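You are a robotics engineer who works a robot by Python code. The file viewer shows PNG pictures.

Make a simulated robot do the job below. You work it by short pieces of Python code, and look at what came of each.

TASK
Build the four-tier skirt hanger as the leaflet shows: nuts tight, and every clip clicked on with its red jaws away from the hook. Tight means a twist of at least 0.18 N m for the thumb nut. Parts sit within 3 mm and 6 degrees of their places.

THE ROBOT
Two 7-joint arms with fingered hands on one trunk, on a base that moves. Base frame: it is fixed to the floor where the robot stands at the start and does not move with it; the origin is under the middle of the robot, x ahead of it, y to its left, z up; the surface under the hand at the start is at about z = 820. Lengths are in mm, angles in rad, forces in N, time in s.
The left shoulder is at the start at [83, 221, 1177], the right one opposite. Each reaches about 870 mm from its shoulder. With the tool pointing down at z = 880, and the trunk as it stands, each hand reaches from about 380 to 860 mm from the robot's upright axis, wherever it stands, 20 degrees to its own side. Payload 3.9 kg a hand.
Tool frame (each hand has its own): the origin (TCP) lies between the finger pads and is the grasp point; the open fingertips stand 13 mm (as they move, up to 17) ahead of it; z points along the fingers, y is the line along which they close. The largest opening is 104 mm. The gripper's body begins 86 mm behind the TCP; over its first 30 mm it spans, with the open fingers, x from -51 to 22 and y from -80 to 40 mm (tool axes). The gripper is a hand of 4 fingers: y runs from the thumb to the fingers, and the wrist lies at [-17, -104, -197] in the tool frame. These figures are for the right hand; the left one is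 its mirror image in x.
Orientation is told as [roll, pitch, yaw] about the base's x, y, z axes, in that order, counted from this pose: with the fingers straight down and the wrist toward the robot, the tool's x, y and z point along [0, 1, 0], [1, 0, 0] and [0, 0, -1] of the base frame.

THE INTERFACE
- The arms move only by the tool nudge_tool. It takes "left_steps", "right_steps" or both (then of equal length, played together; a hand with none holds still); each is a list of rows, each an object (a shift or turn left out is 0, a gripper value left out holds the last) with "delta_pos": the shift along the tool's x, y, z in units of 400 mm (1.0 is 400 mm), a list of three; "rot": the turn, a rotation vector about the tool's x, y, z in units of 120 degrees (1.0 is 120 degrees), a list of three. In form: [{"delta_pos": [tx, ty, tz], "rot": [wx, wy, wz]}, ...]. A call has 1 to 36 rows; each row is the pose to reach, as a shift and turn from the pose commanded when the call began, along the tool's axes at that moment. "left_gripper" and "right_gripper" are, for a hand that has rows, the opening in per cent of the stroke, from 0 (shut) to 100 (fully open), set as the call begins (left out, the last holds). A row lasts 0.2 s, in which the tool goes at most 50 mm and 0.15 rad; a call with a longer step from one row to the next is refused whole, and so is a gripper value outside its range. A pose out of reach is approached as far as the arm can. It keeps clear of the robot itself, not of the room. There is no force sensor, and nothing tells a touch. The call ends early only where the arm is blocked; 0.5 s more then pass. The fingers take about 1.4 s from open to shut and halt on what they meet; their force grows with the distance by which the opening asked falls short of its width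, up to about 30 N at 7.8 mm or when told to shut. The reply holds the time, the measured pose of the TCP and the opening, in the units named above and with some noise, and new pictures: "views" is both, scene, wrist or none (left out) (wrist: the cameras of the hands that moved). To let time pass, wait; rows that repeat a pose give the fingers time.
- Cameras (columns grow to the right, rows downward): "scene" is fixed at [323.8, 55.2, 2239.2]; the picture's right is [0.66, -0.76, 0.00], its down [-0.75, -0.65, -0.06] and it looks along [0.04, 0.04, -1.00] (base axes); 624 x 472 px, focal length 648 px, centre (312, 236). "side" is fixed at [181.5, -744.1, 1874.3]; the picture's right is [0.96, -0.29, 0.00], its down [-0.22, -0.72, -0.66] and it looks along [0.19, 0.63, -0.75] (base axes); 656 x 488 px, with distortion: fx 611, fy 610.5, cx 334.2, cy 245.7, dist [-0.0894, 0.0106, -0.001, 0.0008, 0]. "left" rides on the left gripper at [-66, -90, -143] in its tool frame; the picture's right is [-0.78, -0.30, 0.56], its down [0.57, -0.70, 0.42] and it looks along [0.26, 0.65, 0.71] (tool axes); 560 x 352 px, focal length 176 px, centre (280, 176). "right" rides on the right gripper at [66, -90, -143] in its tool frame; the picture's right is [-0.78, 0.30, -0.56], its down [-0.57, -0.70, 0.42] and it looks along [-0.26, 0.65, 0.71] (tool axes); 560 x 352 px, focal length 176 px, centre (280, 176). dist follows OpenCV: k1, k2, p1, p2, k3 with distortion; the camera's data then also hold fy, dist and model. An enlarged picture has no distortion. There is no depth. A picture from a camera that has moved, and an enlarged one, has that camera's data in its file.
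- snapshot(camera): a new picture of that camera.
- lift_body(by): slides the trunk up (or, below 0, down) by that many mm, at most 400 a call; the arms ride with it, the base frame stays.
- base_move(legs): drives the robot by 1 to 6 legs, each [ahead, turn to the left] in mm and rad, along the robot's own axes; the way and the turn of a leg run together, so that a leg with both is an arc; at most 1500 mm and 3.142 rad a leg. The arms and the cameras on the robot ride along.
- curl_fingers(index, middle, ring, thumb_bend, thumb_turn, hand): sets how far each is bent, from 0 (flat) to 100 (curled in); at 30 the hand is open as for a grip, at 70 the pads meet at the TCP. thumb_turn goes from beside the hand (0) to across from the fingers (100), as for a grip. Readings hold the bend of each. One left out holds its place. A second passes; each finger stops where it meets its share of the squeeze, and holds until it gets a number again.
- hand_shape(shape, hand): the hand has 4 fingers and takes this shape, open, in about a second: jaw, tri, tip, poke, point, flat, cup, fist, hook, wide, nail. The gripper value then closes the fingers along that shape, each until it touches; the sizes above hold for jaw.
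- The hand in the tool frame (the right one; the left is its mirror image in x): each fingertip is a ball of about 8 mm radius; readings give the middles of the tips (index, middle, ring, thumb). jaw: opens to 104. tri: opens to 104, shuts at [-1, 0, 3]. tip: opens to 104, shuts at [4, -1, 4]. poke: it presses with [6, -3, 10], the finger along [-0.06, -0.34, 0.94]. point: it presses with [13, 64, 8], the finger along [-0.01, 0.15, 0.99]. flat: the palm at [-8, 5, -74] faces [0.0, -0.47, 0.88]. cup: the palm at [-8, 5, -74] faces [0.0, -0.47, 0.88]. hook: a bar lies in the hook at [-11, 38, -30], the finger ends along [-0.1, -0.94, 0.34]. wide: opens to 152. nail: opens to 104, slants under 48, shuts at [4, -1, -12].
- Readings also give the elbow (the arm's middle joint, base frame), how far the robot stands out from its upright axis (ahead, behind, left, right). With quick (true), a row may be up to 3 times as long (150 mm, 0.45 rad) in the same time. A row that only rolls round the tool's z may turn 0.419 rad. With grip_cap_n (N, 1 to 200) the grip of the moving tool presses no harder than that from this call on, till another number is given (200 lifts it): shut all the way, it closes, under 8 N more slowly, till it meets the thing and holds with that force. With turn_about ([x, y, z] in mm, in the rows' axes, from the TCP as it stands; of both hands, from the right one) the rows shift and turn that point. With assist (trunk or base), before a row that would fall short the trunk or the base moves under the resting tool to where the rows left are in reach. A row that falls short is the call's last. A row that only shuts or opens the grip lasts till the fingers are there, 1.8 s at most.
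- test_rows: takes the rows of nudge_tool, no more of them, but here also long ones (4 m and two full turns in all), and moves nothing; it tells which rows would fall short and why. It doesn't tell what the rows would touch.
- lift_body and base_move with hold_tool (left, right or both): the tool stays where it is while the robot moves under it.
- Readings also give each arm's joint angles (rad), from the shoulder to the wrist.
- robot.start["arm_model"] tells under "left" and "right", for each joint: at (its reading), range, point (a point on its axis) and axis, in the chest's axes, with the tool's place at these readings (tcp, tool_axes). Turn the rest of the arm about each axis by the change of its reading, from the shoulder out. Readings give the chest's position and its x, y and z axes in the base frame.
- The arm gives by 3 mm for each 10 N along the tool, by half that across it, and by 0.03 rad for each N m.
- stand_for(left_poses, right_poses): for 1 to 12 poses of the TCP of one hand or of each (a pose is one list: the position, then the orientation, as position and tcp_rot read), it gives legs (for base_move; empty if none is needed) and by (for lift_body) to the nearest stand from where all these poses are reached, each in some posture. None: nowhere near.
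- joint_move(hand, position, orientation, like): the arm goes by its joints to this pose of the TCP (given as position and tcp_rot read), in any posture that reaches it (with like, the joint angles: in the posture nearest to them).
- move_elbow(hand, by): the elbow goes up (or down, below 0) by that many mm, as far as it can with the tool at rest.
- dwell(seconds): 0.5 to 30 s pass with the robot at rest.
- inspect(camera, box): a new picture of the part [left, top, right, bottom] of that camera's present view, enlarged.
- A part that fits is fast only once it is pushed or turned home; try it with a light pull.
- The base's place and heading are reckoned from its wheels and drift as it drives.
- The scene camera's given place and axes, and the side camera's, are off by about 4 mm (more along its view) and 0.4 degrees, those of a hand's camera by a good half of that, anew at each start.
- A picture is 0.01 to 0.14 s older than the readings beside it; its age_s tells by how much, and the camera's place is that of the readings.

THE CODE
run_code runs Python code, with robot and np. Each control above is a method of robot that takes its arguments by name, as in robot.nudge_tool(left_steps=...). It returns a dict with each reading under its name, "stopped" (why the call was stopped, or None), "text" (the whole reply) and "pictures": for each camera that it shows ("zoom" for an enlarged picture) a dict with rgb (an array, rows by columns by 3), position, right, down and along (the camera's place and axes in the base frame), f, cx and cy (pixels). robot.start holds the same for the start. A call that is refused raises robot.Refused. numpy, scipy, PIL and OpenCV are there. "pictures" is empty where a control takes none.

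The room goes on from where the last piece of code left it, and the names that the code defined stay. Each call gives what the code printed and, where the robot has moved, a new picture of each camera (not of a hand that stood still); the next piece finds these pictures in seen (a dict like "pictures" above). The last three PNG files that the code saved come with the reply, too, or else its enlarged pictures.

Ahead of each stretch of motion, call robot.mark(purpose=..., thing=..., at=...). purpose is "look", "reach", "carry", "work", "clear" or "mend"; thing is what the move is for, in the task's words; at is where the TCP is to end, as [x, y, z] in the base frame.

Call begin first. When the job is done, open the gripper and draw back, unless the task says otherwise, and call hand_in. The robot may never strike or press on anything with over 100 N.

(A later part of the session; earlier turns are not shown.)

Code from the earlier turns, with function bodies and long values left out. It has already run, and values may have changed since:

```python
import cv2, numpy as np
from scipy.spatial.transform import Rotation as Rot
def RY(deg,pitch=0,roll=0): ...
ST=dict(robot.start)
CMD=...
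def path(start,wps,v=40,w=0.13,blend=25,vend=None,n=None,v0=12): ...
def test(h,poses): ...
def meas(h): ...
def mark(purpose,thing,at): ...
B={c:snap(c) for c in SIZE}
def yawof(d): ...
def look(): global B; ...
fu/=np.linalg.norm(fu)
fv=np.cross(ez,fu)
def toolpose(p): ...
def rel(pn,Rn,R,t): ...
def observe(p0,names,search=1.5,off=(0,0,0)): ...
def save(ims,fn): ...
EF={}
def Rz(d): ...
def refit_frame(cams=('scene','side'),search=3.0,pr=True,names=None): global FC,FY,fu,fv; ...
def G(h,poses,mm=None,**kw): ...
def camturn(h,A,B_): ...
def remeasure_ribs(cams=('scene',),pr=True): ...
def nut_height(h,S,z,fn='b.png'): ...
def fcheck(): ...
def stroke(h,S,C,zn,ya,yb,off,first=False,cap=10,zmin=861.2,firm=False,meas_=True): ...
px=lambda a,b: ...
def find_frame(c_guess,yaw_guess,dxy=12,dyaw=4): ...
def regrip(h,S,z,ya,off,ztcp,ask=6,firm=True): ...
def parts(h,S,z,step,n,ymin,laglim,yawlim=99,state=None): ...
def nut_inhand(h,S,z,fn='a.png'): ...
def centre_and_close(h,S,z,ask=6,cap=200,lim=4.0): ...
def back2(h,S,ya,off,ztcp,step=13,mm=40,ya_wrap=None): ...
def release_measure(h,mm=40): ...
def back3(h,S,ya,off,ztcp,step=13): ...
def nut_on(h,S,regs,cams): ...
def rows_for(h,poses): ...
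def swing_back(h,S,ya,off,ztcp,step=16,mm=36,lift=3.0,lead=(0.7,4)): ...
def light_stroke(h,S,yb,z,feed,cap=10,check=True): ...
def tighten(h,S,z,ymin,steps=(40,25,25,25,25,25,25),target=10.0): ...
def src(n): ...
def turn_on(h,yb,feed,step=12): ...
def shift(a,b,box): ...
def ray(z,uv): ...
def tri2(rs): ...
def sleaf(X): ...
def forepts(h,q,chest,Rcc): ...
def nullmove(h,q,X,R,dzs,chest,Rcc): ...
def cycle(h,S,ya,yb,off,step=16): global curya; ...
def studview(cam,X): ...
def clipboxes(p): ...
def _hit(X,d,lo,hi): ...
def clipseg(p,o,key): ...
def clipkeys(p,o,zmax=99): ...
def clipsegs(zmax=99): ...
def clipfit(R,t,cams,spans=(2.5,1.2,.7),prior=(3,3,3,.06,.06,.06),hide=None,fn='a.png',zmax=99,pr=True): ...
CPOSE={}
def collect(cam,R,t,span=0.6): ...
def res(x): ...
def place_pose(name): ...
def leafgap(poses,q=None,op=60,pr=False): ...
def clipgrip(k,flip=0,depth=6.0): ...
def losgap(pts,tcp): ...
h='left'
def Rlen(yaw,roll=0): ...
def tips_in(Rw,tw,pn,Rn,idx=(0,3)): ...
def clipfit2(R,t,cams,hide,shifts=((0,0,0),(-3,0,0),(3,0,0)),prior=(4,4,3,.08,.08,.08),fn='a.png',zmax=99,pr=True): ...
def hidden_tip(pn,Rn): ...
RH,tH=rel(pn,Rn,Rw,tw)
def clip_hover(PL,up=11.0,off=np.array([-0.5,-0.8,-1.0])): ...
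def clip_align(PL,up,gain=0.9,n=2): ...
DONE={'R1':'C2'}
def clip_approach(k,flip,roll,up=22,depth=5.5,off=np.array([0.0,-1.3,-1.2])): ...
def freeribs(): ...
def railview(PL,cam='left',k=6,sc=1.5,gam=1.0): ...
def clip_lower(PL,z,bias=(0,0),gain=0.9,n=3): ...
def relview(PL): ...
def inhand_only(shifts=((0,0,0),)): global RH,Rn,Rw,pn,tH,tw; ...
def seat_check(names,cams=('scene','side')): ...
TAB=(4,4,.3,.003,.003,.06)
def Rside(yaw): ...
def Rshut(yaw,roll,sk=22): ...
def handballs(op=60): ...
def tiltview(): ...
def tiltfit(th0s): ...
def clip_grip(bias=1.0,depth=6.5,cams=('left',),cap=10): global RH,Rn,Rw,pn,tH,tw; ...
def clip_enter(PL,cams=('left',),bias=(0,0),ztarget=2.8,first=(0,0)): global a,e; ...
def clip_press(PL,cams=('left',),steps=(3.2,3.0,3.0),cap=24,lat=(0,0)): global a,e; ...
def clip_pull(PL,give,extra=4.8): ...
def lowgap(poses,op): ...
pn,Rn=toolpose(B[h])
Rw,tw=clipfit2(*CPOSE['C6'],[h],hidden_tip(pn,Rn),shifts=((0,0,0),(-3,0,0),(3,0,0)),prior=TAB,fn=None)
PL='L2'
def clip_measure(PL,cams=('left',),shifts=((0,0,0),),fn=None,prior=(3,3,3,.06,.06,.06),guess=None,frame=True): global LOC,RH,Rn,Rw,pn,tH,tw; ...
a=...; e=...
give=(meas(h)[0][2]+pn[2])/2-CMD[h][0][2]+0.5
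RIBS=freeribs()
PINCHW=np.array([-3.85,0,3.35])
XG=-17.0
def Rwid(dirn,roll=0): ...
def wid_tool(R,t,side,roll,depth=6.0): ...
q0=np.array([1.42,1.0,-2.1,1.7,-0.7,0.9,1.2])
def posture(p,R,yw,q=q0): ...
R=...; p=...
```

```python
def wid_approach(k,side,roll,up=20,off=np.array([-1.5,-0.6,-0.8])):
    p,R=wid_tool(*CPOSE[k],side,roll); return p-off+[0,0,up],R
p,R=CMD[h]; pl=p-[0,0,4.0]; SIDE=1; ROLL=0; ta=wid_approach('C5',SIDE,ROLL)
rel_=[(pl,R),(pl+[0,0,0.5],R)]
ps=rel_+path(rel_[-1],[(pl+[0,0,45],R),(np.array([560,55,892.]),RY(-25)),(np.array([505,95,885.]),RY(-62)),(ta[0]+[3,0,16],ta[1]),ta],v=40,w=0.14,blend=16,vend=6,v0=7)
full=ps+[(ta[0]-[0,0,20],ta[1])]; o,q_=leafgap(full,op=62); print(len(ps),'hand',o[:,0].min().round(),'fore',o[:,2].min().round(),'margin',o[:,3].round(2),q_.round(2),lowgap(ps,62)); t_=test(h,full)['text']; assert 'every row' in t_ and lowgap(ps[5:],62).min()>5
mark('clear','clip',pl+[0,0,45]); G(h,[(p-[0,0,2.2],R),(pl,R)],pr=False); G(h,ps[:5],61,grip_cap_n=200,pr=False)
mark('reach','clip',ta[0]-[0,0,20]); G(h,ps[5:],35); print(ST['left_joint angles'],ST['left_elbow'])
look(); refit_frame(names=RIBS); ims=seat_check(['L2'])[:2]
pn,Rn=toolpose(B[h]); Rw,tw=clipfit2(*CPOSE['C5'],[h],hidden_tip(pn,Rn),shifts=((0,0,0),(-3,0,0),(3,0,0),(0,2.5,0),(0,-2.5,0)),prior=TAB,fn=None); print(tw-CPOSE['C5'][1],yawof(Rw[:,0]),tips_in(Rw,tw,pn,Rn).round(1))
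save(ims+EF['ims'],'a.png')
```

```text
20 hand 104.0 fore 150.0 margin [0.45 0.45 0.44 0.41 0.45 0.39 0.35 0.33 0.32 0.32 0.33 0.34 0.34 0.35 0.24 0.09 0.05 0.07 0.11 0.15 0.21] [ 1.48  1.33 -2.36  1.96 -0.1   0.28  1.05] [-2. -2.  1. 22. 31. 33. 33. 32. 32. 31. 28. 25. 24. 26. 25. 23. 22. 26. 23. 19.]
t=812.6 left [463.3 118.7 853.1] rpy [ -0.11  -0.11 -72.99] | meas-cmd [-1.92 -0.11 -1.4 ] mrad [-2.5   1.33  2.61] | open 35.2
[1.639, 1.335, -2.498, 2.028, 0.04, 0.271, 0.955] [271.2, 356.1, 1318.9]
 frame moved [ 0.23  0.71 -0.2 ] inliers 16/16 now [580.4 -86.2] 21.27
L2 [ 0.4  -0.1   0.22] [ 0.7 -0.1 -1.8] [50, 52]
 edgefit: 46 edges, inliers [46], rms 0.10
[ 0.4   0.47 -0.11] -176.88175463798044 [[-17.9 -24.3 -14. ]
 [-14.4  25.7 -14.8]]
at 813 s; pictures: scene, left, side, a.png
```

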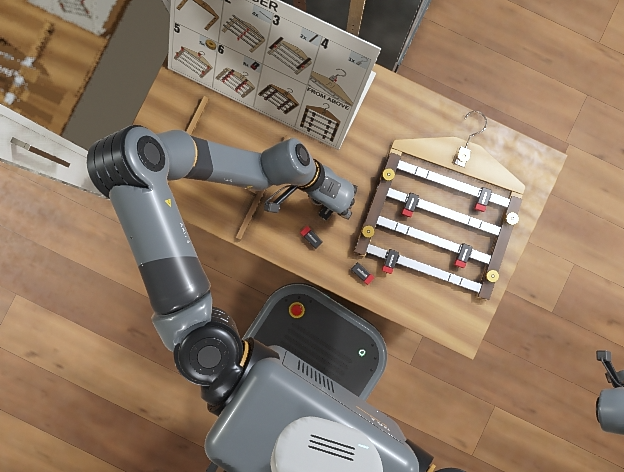

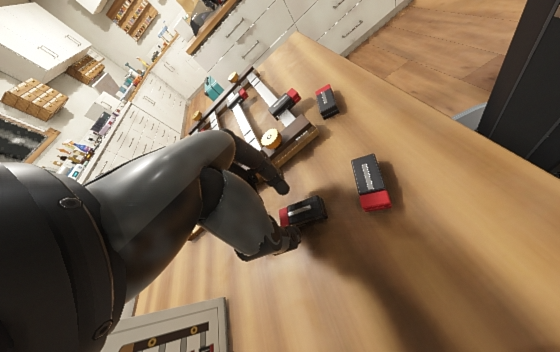

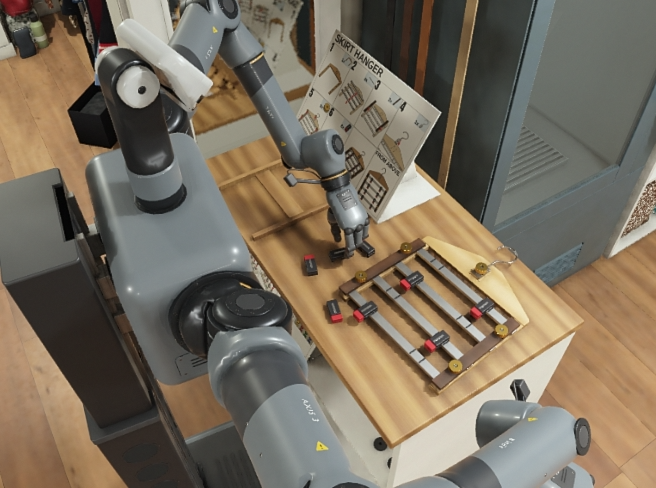

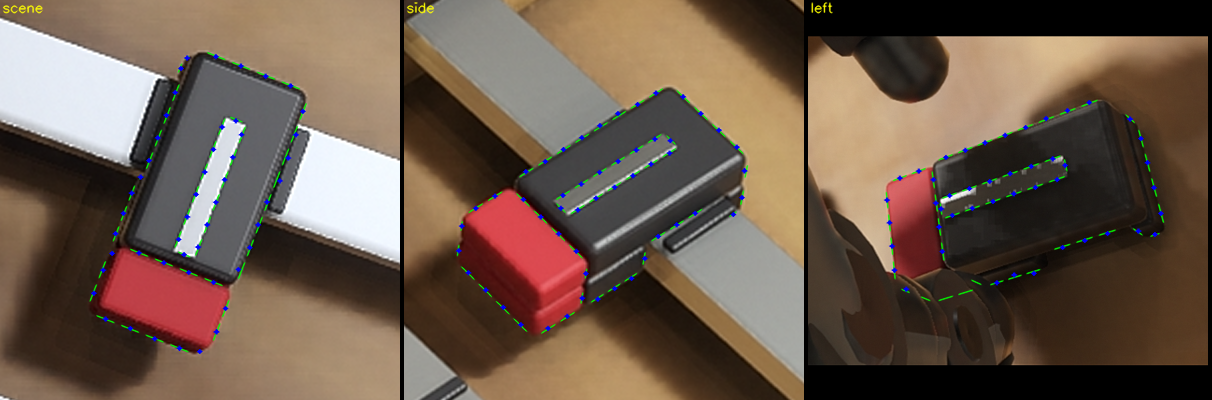

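```python
SH5=((0,0,0),(-2,0,0),(2,0,0),(0,2,0),(0,-2,0))
def wid_grip(depth=6.3,cams=('left',),cap=10):
    global Rw,tw,RH,tH,pn,Rn
    tp=tips_in(Rw,tw,pn,Rn); d=Rw@(np.array([XG,0,depth])-tp.mean(0)); p,R=CMD[h]
    G(h,[(p+d*[s1,s1,s2],R) for s1,s2 in((.7,.25),(1,.6),(1,.88),(1,1))],pr=False)
    look(); pn,Rn=toolpose(B[h]); Rw,tw=clipfit2(Rw,tw,[h],hidden_tip(pn,Rn),shifts=SH5,prior=TAB,fn=None,pr=False); tp=tips_in(Rw,tw,pn,Rn); print(' open tips',tp.round(1).tolist(),EF['n']); ims=list(EF['ims'])
    if abs(tp[:,0].mean()-XG)>3.5 or np.abs(tp[:,2]-depth).max()>2.2: save(ims,'a.png'); raise RuntimeError('tips off')
    p,R=CMD[h]; d=Rw@(np.array([XG,0,depth])-tp.mean(0))*0.7
    G(h,[(p+d,R)]*4,0,grip_cap_n=cap,pr=False)
    look(); pn,Rn=toolpose(B[h]); tp=tips_in(Rw,tw,pn,Rn); t0=tw+Rw[:,1]*tp[:,1].mean()
    Rw,tw=clipfit2(Rw,t0,list(cams),hidden_tip(pn,Rn),shifts=SH5,fn=None); RH,tH=rel(pn,Rn,Rw,tw); ims+=EF['ims']
    print(' held',tw.round(1),'yaw %.1f'%yawof(Rw[:,0]),'tilt',np.degrees(Rw[:2,2]).round(1),tips_in(Rw,tw,pn,Rn).round(1).tolist(),ST['left_opening'],tH.round(1))
    mark('carry','clip',clip_hover(PL,0)[0]); p,R=CMD[h]; G(h,[(p+[0,0,z],R) for z in(3,10)],pr=False)
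    inhand_only(SH5); tp=tips_in(Rw,tw,pn,Rn); print(' lifted',tH.round(1),'yaw %.1f'%yawof(Rw[:,0]),'tilt',np.degrees(Rw[:2,2]).round(1),tp.round(1).tolist(),ST['left_opening'],EF['n']); save(ims+EF['ims'],'a.png')
PL='L3'; wid_grip()
```

```text
open tips [[-18.6, -25.3, 6.2], [-15.1, 24.7, 5.4]] [48]
 edgefit: 41 edges, inliers [41], rms 0.10
 held [441.9 120.3 836.8] yaw 179.6 tilt [-0.5 -0.5] [[-17.7, -16.1, 7.6], [-15.8, 16.4, 5.1]] 19.1 [-19.7  -6.7  -3.4]
 lifted [-19.5  -6.2  -3. ] yaw 179.7 tilt [0.1 0.1] [[-17.3, -15.8, 7.2], [-15.6, 16.7, 5.0]] 18.9 [41]
at 816 s; pictures: scene, left, side, a.png
```

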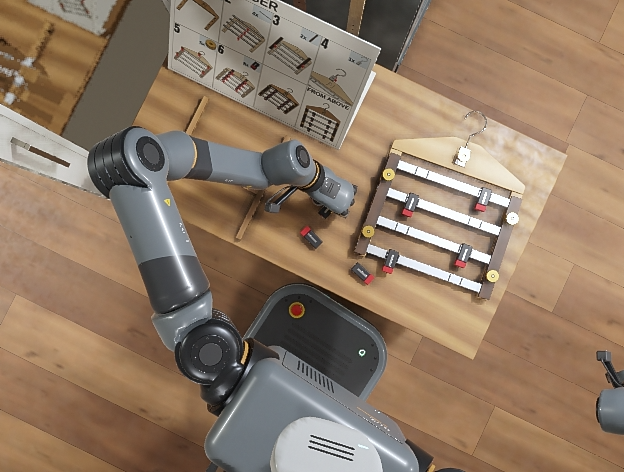

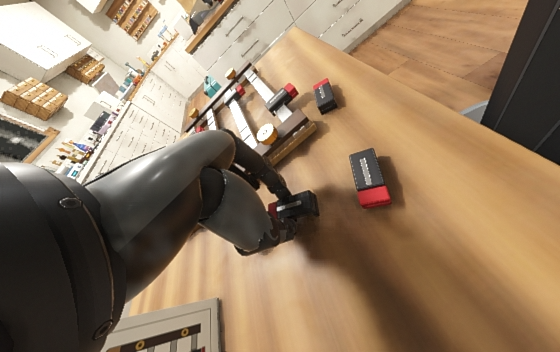

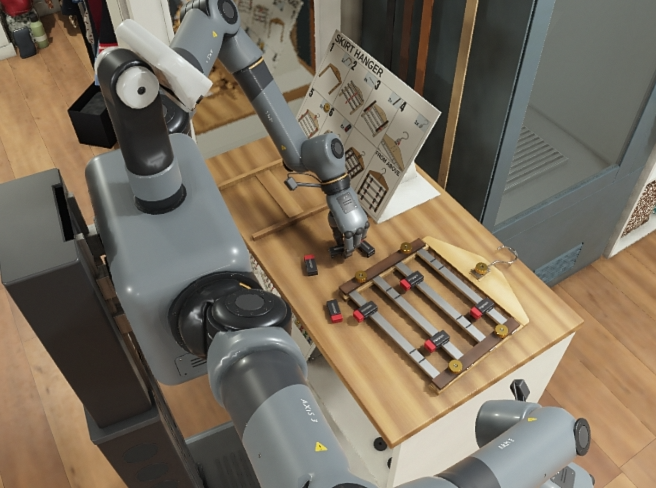

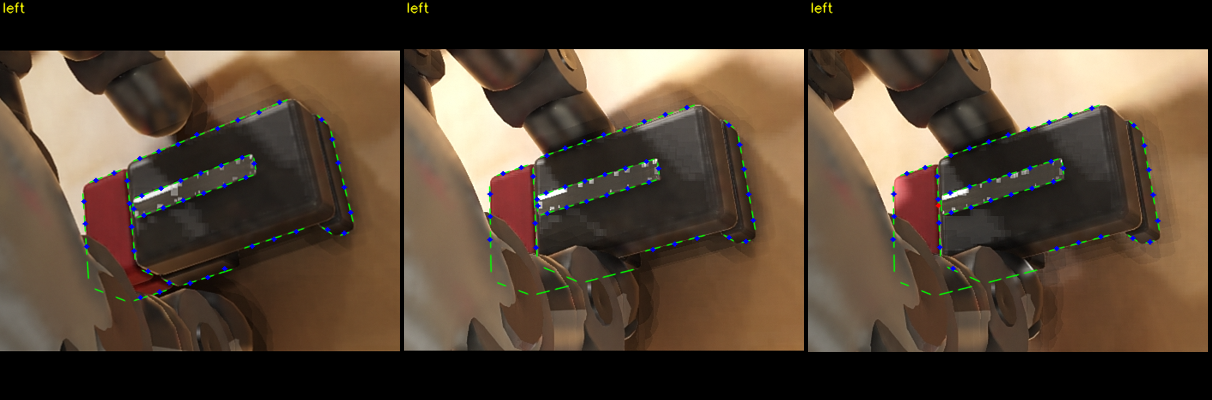

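```python
def wid_carry(wps,off,up=11.5):
    global e,a
    th=clip_hover(PL,up,off=np.array(off,float)); p0,R0_=CMD[h]
    ps=path(CMD[h],wps(p0,R0_,th)+[(th[0]+[0,0,12],th[1]),th],v=38,w=0.14,blend=14,vend=5,v0=9)
    o,q_=leafgap(ps,op=24); lg=lowgap(ps,24); print(len(ps),'leaf',o[:,0].min().round(),o[:,2].min().round(),'margin',o[:,3].min().round(2),q_.round(2),lg); t_=test(h,ps)['text']
    assert 'every row' in t_,t_[:300]
    assert lg.min()>5 and o[:,0].min()>12 and o[:,2].min()>12
    G(h,ps+[ps[-1]])
    e,a=clip_measure(PL,shifts=SH5); ims=list(EF['ims']); print([o['name'] for o in observe(B[h],RIBS,3.0)],tips_in(Rw,tw,pn,Rn).round(1).tolist())
    save(ims+[railview(PL,gam=.7),railview(PL,'side',sc=2.5)],'a.png')
wid_carry(lambda p0,R0_,th:[(p0+[0,-3,35],RY(-85)),(np.array([485,45,897.]),RY(-155)),(th[0]+[0,5,32],RY(-220))],(-1.8,-1.0,0))
```

```text
23 leaf 110.0 84.0 margin 0.16 [ 1.69  0.27 -2.1   1.24 -1.08  1.5   0.03] [35. 39. 39. 36. 33. 32. 31. 29. 26. 25. 24. 22. 20. 19. 18. 17. 18. 20. 25. 24. 18. 13. 11.]
t=821.0 left [505.4 -37.2 855.4] rpy [  0.17  -0.29 128.46] | meas-cmd [-1.13 -0.42 -1.68] mrad [-3.24  3.54 -0.61] | open 18.6
 reg [-2.24 -0.46 -1.23] [-2.27  1.02 -0.51] res [0.06 0.06 0.06]
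 edgefit: 42 edges, inliers [42], rms 0.10
 clip-place (u,v,z) [ 0.56  0.99 10.12] rot [0.5 0.6 2.4] own rib 1 [-0.   -0.06] | in hand [-20.2  -5.3  -2.2] | tcp-cmd [-1.5 -1.  -0.6] op 18.6 | frame [580.4 -86.2] 21.25
['B1a', 'B1b', 'B3b'] [[-17.0, -15.4, 6.7], [-16.2, 18.0, 4.2]]
at 821 s; pictures: scene, left, side, a.png
```

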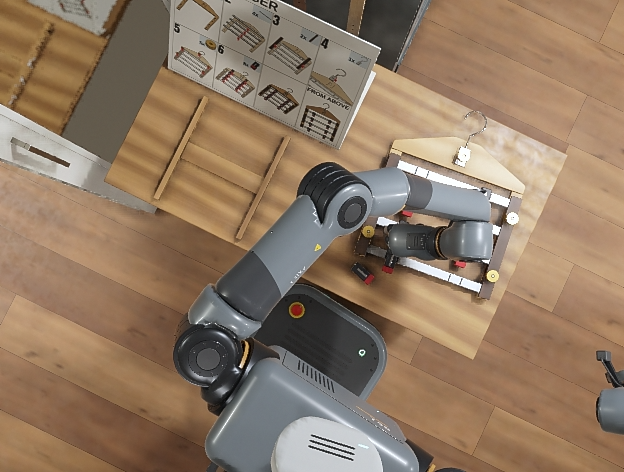

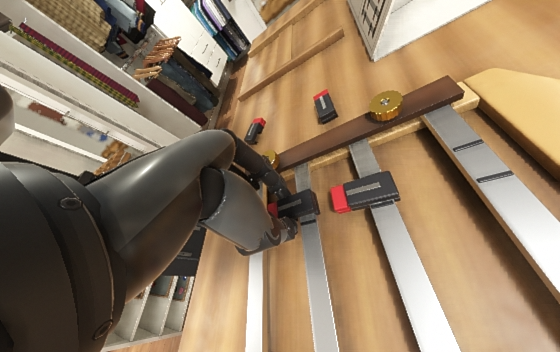

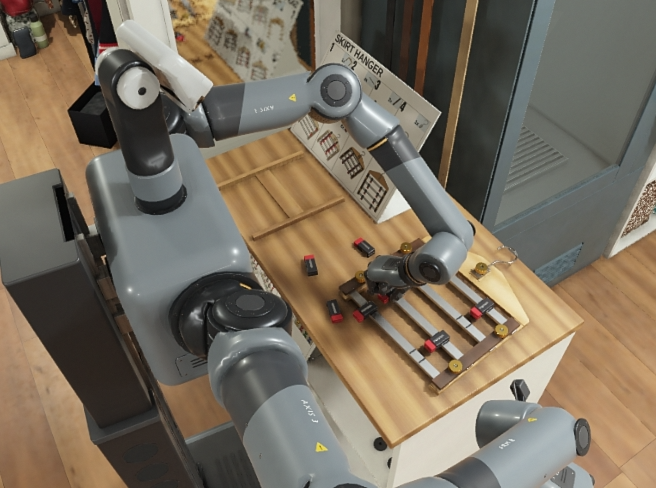

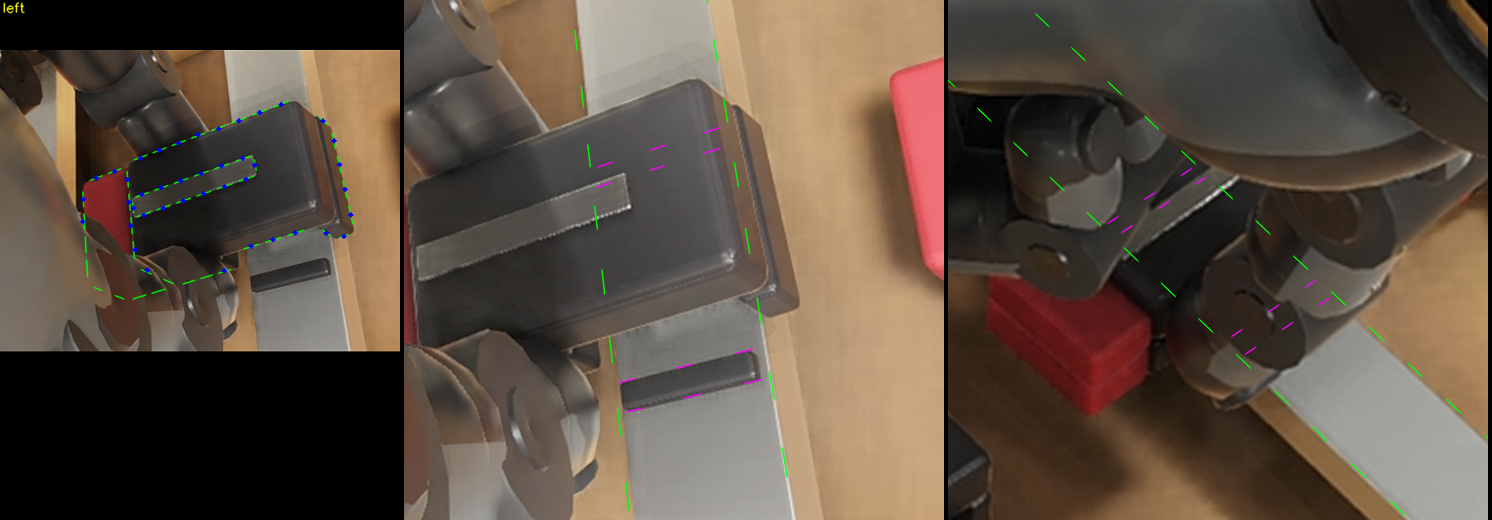

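```python
clip_align(PL,8.9,gain=0.75)
e,a=clip_measure(PL); save(EF['ims']+[railview(PL,gam=.7)],'a.png')
```

```text
reg [-0.14  0.01 -0.11] [-0.56 -1.54  0.57] res [0.03 0.05 0.05]
 edgefit: 42 edges, inliers [42], rms 0.09
 clip-place (u,v,z) [0.72 0.61 9.25] rot [-0.1 -0.1  0.6] own rib 1 [0.   0.01] | in hand [-20.2  -5.3  -2.1] | tcp-cmd [-1.1 -0.4 -0.5] op 18.6 | frame [580.4 -86.2] 21.25
at 822 s; pictures: scene, side, a.png
```

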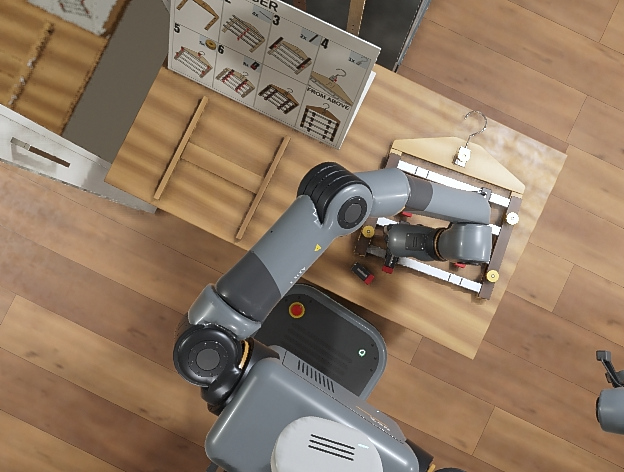

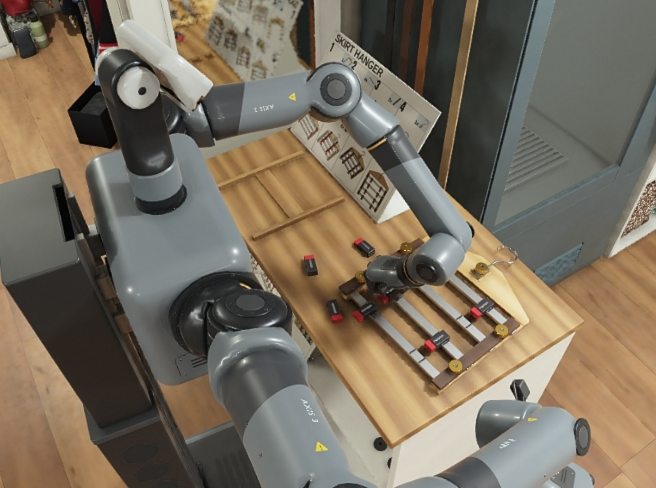

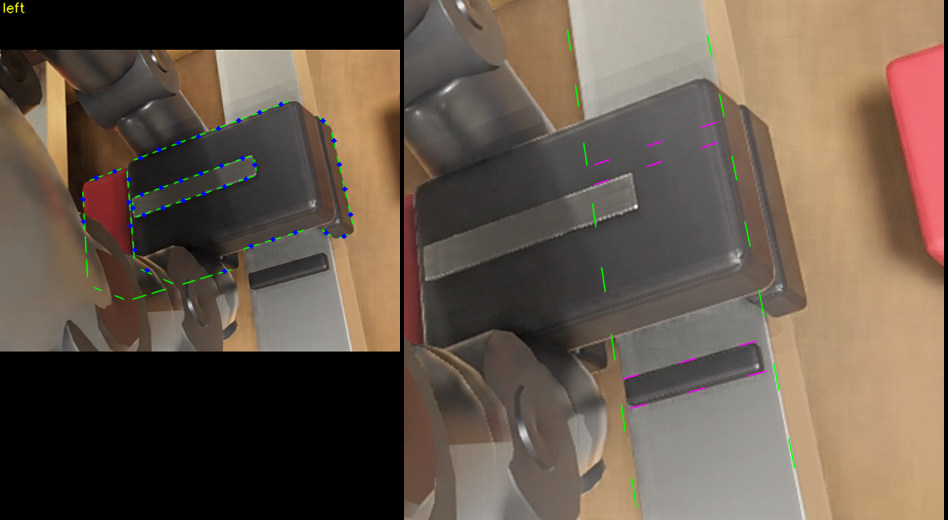

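```python
mark('work','clip',CMD[h][0]-[0,0,9])
clip_enter(PL,first=(-0.45,-0.5))
```

```text
reg [-2.19 -1.36  0.18] [-0.43 -1.85  0.07] res [0.04 0.07 0.14]
 edgefit: 40 edges, inliers [39], rms 0.09
 clip-place (u,v,z) [-1.5  -0.82  6.66] rot [-0.9 -2.1 -0.6] own rib 1 [-0.   -0.07] | in hand [-19.7  -5.9  -3.3] | tcp-cmd [-2.4 -1.1 -0.8] op 18.0 | frame [580.4 -86.2] 21.25
 reg [-0.81 -0.25  0.44] [ 0.1  -0.53 -0.09] res [0.04 0.06 0.11]
 edgefit: 40 edges, inliers [40], rms 0.11
 clip-place (u,v,z) [-0.31 -0.34  2.88] rot [-0.1 -0.3  0. ] own rib 1 [-0.  -0.1] | in hand [-19.8  -6.2  -3.6] | tcp-cmd [-1.9 -0.9 -0.9] op 17.7 | frame [580.4 -86.2] 21.25
at 823 s; pictures: scene, left, side, a.png
```

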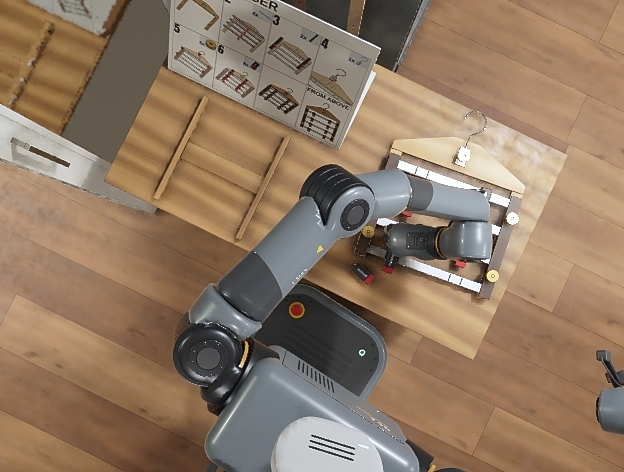

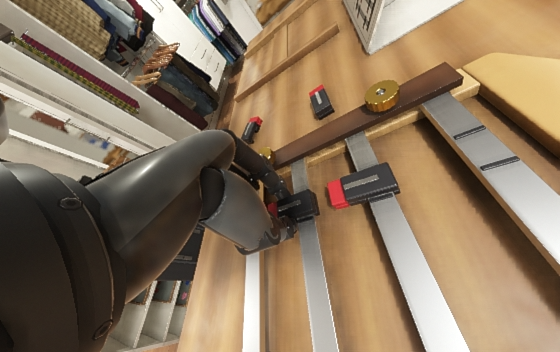

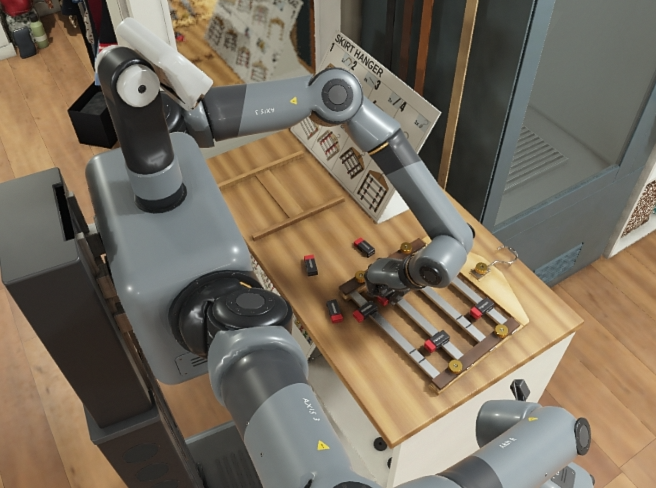

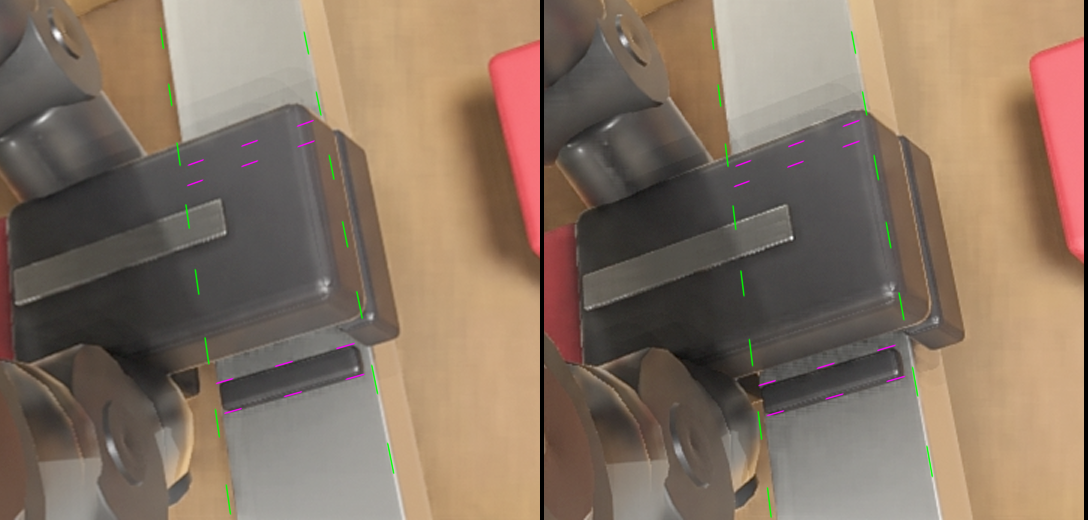

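```python
def clip_press(PL,cams=('left',),steps=(3.2,3.0,3.0),cap=24,lat=(0,0)):
    global e,a
    ims=[]
    for i,dz in enumerate(steps):
        p,R=CMD[h]; d=(fu*lat[0]+fv*lat[1])*(i==0)
        if i==0 and cap: G(h,[(p+d-[0,0,dz*s],R) for s in(.4,1)],0,grip_cap_n=cap,pr=False)
        else: G(h,[(p+d-[0,0,dz],R)],pr=False)
        e,a=clip_measure(PL,cams=cams,fn=None,shifts=((0,0,0),(0,0,-1.5))); print('   tips',tips_in(Rw,tw,pn,Rn).round(1).tolist(),'meas-cmd',(meas(h)[0]-CMD[h][0]).round(1)); ims.append(relview(PL))
        if abs(a[0])>2.8 or abs(a[2])>2.8 or abs(a[1])>3.5: print('askew'); break
    save(ims,'a.png'); return ims
ims=clip_press(PL,steps=(3.2,2.0,2.0),cap=18,lat=(0.3,0.25))
```

```text
reg [-1.4   0.26 -0.81] [ 0.38 -0.22 -1.16] res [0.11 0.08 0.14]
 edgefit: 42 edges, inliers [42], rms 0.09
 clip-place (u,v,z) [-0.82  0.01  1.22] rot [-1.6 -3.4 -1.7] own rib 1 [-0.   -0.16] | in hand [-18.8  -5.8  -3.9] | tcp-cmd [-1.5 -0.9  0.2] op 14.1 | frame [580.4 -86.2] 21.25
   tips [[-16.4, -13.2, 5.6], [-17.0, 15.0, 5.7]] meas-cmd [-1.3 -0.9  0.1]
 reg [-0.45 -0.2  -1.05] [ 0.04 -0.68 -0.98] res [0.07 0.08 0.03]
 edgefit: 43 edges, inliers [43], rms 0.10
 clip-place (u,v,z) [-1.2   0.16  0.41] rot [-0.9 -5.5 -1.4] own rib 1 [-0.   -0.02] | in hand [-18.5  -5.6  -4.4] | tcp-cmd [-1.7 -0.7  0.9] op 14.0 | frame [580.3 -86.2] 21.24
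   tips [[-16.2, -13.3, 5.7], [-17.0, 15.0, 5.4]] meas-cmd [-1.7  0.5  0.8]
askew
at 824 s; pictures: scene, left, side, a.png
```

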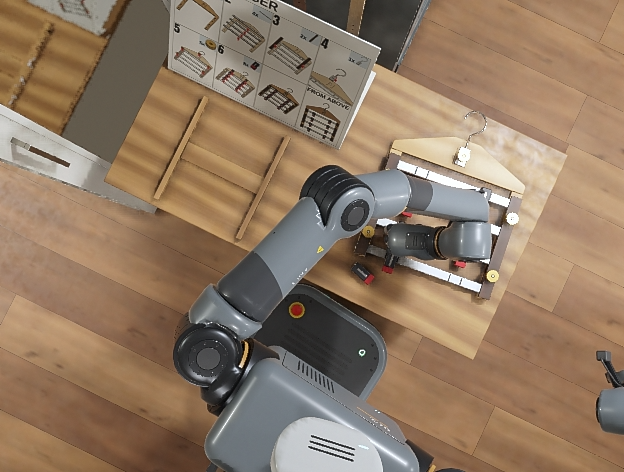

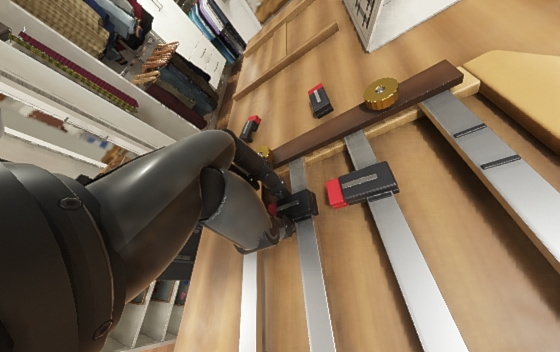

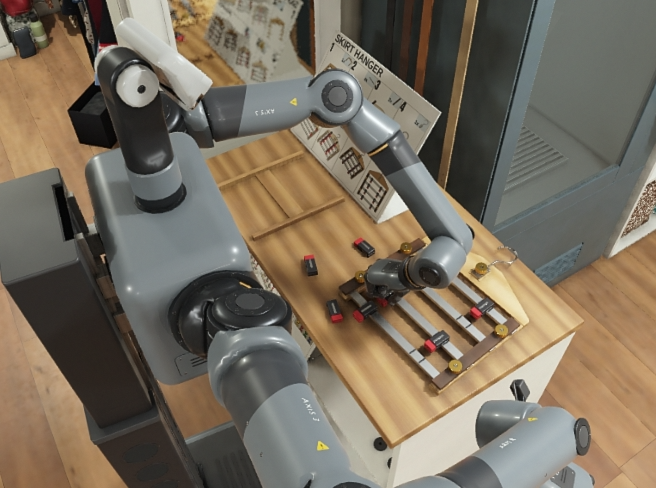

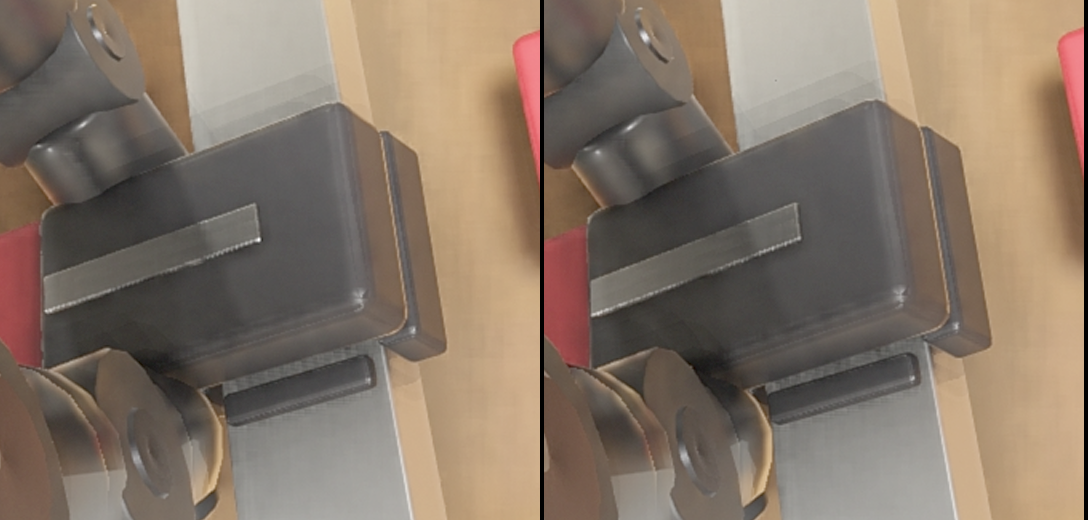

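```python
SHUT=np.array([-2.65,-1.8,3.6])
def top_hover(PL,unload=1.5,op=30):
    global e,a,guess
    Rt,tt=place_pose(PL); p,R=CMD[h]; off=pn-p; off[2]=-0.8; guess=(Rw,tw)
    tgt=np.r_[(tt+fu*1.5)[:2],tt[2]+8+5.0]-R@SHUT-off
    mark('work','clip',tgt-[0,0,11])
    p1=p+[0,0,unload]; top=tgt[2]
    G(h,[(p1,R),(p1+[0,0,1],R),(np.r_[p1[:2]*.9+tgt[:2]*.1,(p1[2]+top)/2],R),(np.r_[p1[:2]*.6+tgt[:2]*.4,top],R)],op,grip_cap_n=200,pr=False)
    G(h,[(np.r_[p1[:2]*.15+tgt[:2]*.85,top],R),(tgt,R),(tgt,R)],0,grip_cap_n=15,pr=False)
    e,a=clip_measure(PL,guess=guess,shifts=((0,0,0),(0,0,-1.5),(1.5,0,0))); tp=tips_in(*place_pose(PL),pn,Rn); print(' tips over place',tp.round(1).tolist(),ST['left_fingertips']); return tp
tp=top_hover(PL); save(EF['ims']+[railview(PL,gam=.7),railview(PL,'side',sc=2.5)],'a.png')
```

```text
reg [-1.81 -0.07 -0.23] [ 0.   -0.63  0.6 ] res [0.1  0.06]
 edgefit: 19 edges, inliers [19], rms 0.09
 clip-place (u,v,z) [-0.82  0.82 -0.4 ] rot [ 2.  -3.6 -1.4] own rib 0 [0. 0.] | in hand [-1.5 -1.3 16.4] | tcp-cmd [-2.6 -0.6 -1.4] op 0.8 | frame [580.3 -86.3] 21.26
 tips over place [[2.1, -9.9, -10.9], [1.3, 9.6, -13.7]] [[-6.6, 6.8, 5.1], [11.0, -4.6, -46.1], [30.0, -7.2, -54.0], [-0.4, -11.7, 2.2]]
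at 827 s; pictures: scene, left, side, a.png
```

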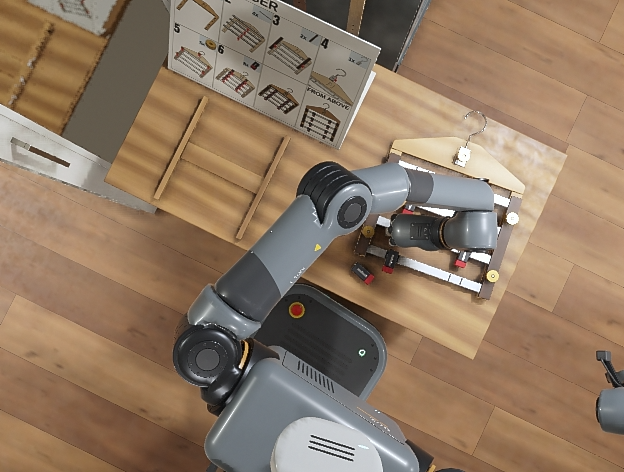

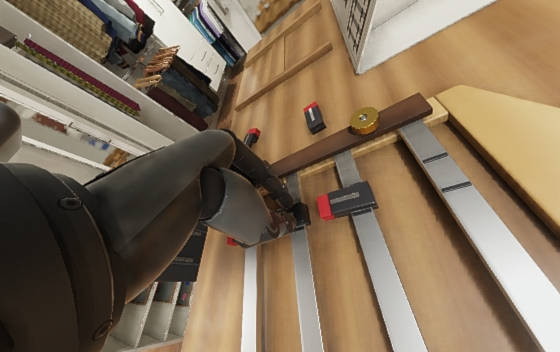

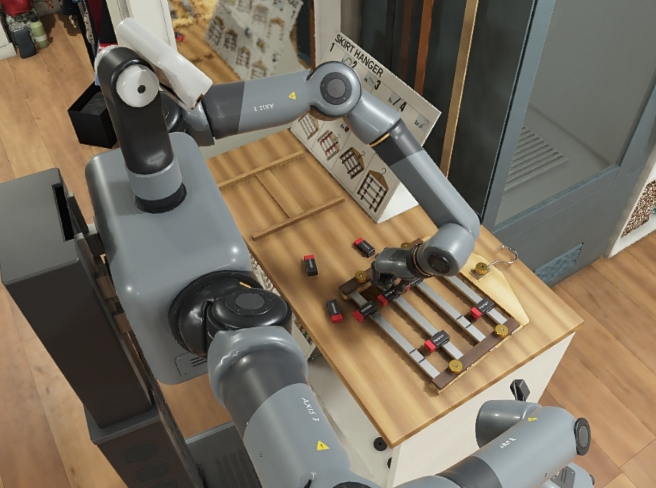

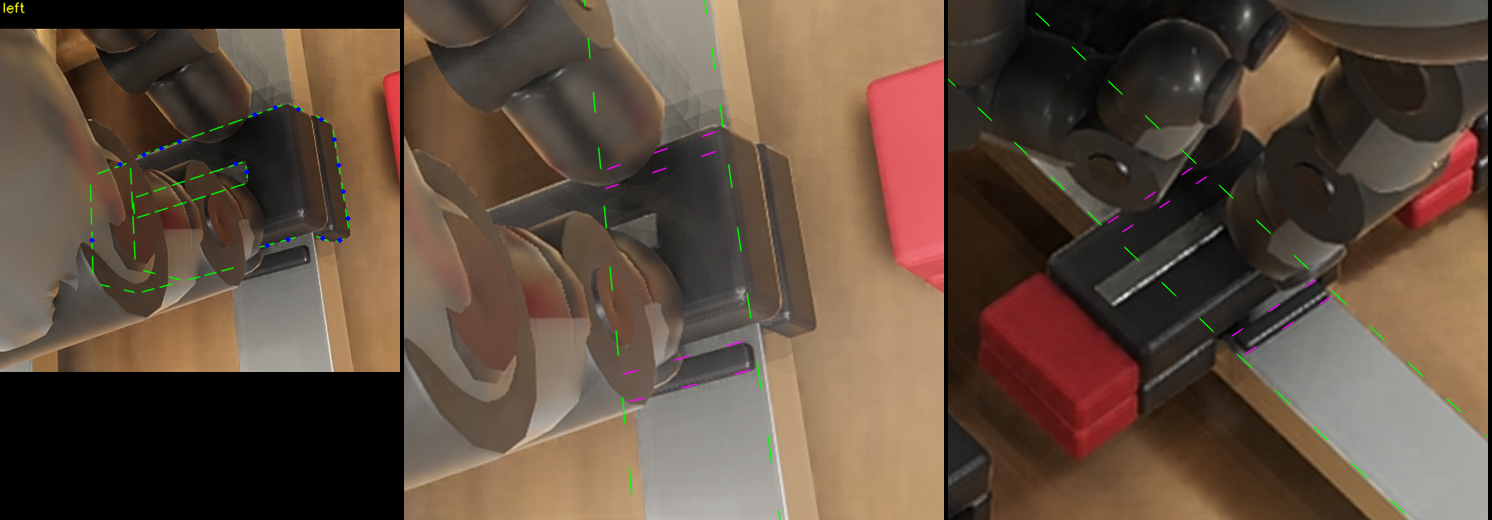

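```python
def seated(PL,cams=('left','side')):
    global e,a
    e,a=clip_measure(PL,cams=cams,guess=(Rw,tw),prior=(1.5,1.5,2,.06,.06,.06)); tp=tips_in(*place_pose(PL),pn,Rn); print('   tips over place',tp.round(1).tolist(),'meas-cmd',(meas(h)[0]-CMD[h][0]).round(1),EF['n']); return tp
tp=seated(PL); ims=[railview(PL,'side',sc=2.5)]
Rt,tt=place_pose(PL); d=Rt@np.array([1.5-tp[0,0],-4.5*np.sign(-tp[0,1])*1-tp[0,1] if False else np.sign(tp[0,1])*4.5-tp[0,1],0]); p,R=CMD[h]; dz=-8.0-tp[0,2]; print(d,dz)
G(h,[(p+d*.7,R),(p+d-[0,0,dz-1.5],R),(p+d-[0,0,dz+1],R),(p+d-[0,0,dz+3.5],R)],pr=False)
tp=seated(PL); ims+=[railview(PL,'side',sc=2.5),railview(PL,gam=.7)]; save(ims,'a.png')
```

```text
reg [-1.78 -0.07 -0.22] [-0.   -0.63  0.62] res [0.12 0.07]
 edgefit: 60 edges, inliers [19, 41], rms 0.12
 clip-place (u,v,z) [0.03 0.04 1.33] rot [ 0.9 -2.6  0. ] own rib 0 [0. 0.] | in hand [-2.1 -2.2 14.7] | tcp-cmd [-2.6 -0.6 -1.4] op 0.8 | frame [580.4 -86.3] 21.25
   tips over place [[2.1, -9.9, -10.9], [1.3, 9.7, -13.7]] meas-cmd [-2.2 -0.4 -1.6] [19, 41]
[ 1.35 -5.23  0.  ] 2.94917342300937
 reg [-1.6  -0.04 -1.12] [ 1.13 -0.5  -0.11] res [0.1  0.06 0.08]
 edgefit: 52 edges, inliers [15, 37], rms 0.16
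 clip-place (u,v,z) [ 0.2  -0.38  0.38] rot [ 0.   1.2 -1.3] own rib 1 [-0.   -0.06] | in hand [-4.2  2.2 12.2] | tcp-cmd [-2.7 -0.6  1.6] op 0.0 | frame [580.4 -86.3] 21.25
   tips over place [[3.7, 2.3, -8.9], [-4.9, 9.2, -10.4]] meas-cmd [-1.8 -0.5  0.5] [15, 37]
at 828 s; pictures: scene, left, side, a.png
```

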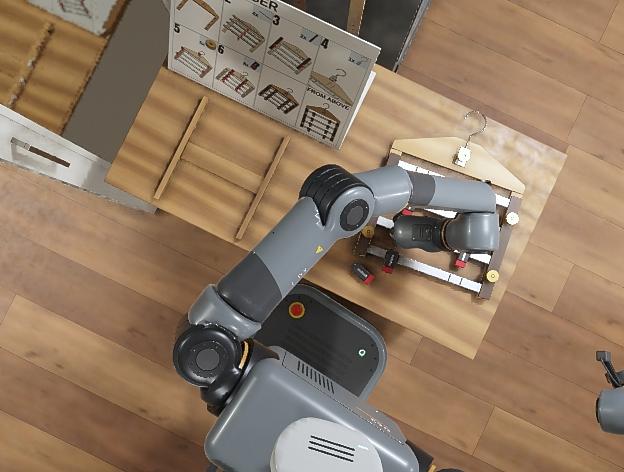

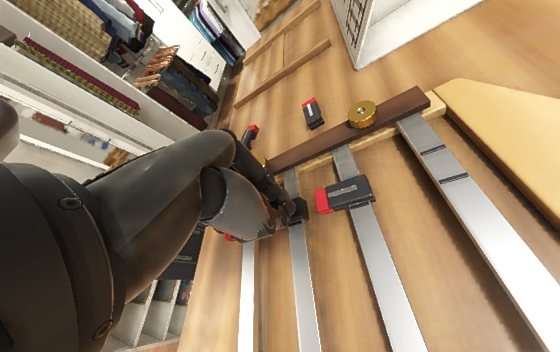

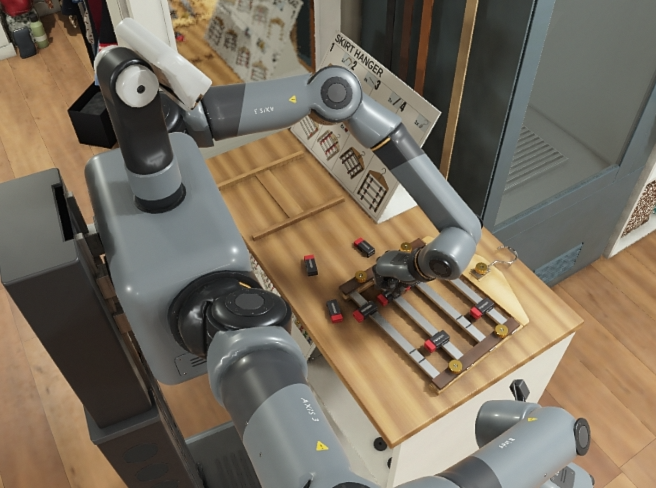

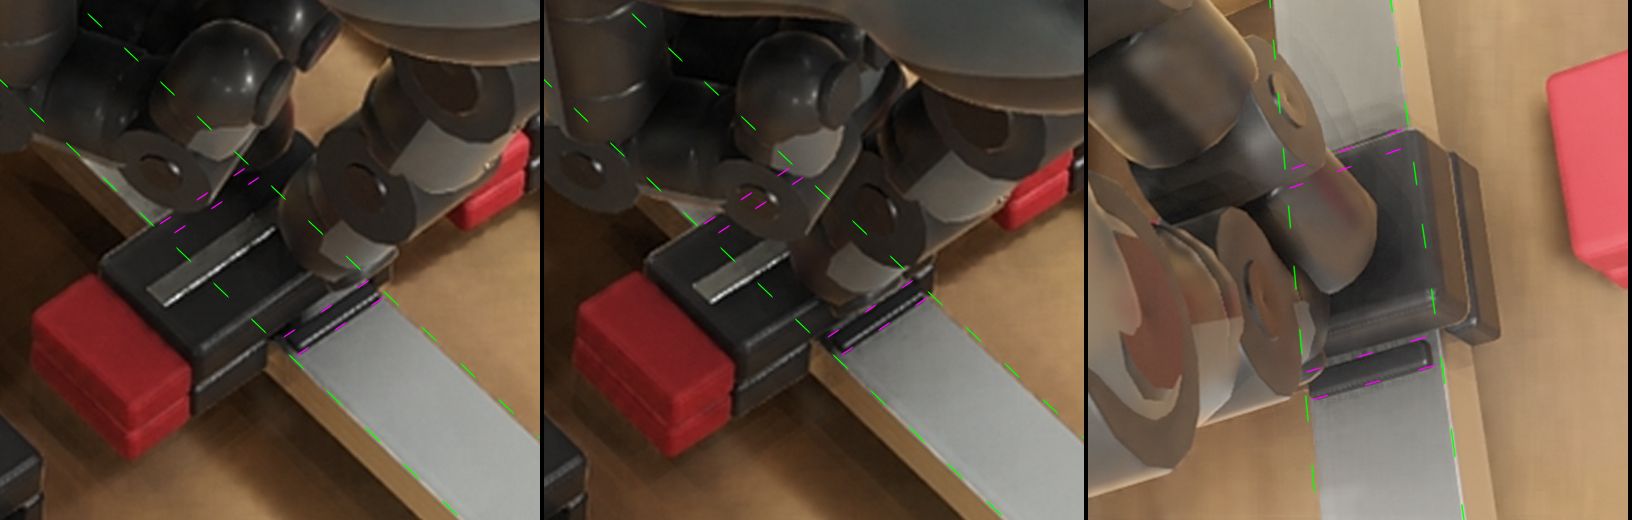

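```python
p,R=CMD[h]; G(h,[(p-[0,0,3.0],R)],pr=False)
tp=seated(PL); save([railview(PL,'side',sc=2.5),railview(PL,gam=.7)],'a.png'); print(ST['left_fingertips'])
```

```text
reg [-1.6  -0.76  0.69] [-0.57 -0.59 -1.38] res [0.1  0.09 0.11]
 edgefit: 49 edges, inliers [13, 36], rms 0.15
 clip-place (u,v,z) [-0.29 -0.94  1.27] rot [ 0.3  0.4 -1.2] own rib 0 [0. 0.] | in hand [-3.6  1.3 11. ] | tcp-cmd [-3.1 -0.2  4.3] op 0.0 | frame [580.4 -86.3] 21.26
   tips over place [[3.5, 1.8, -8.6], [-5.1, 8.7, -10.0]] meas-cmd [-2.  -0.3  3.4] [13, 36]
[[-6.9, -0.4, 3.6], [11.5, -2.2, -56.7], [30.6, -5.1, -64.6], [3.3, -4.7, 2.2]]
at 841 s; pictures: scene, side, a.png
```

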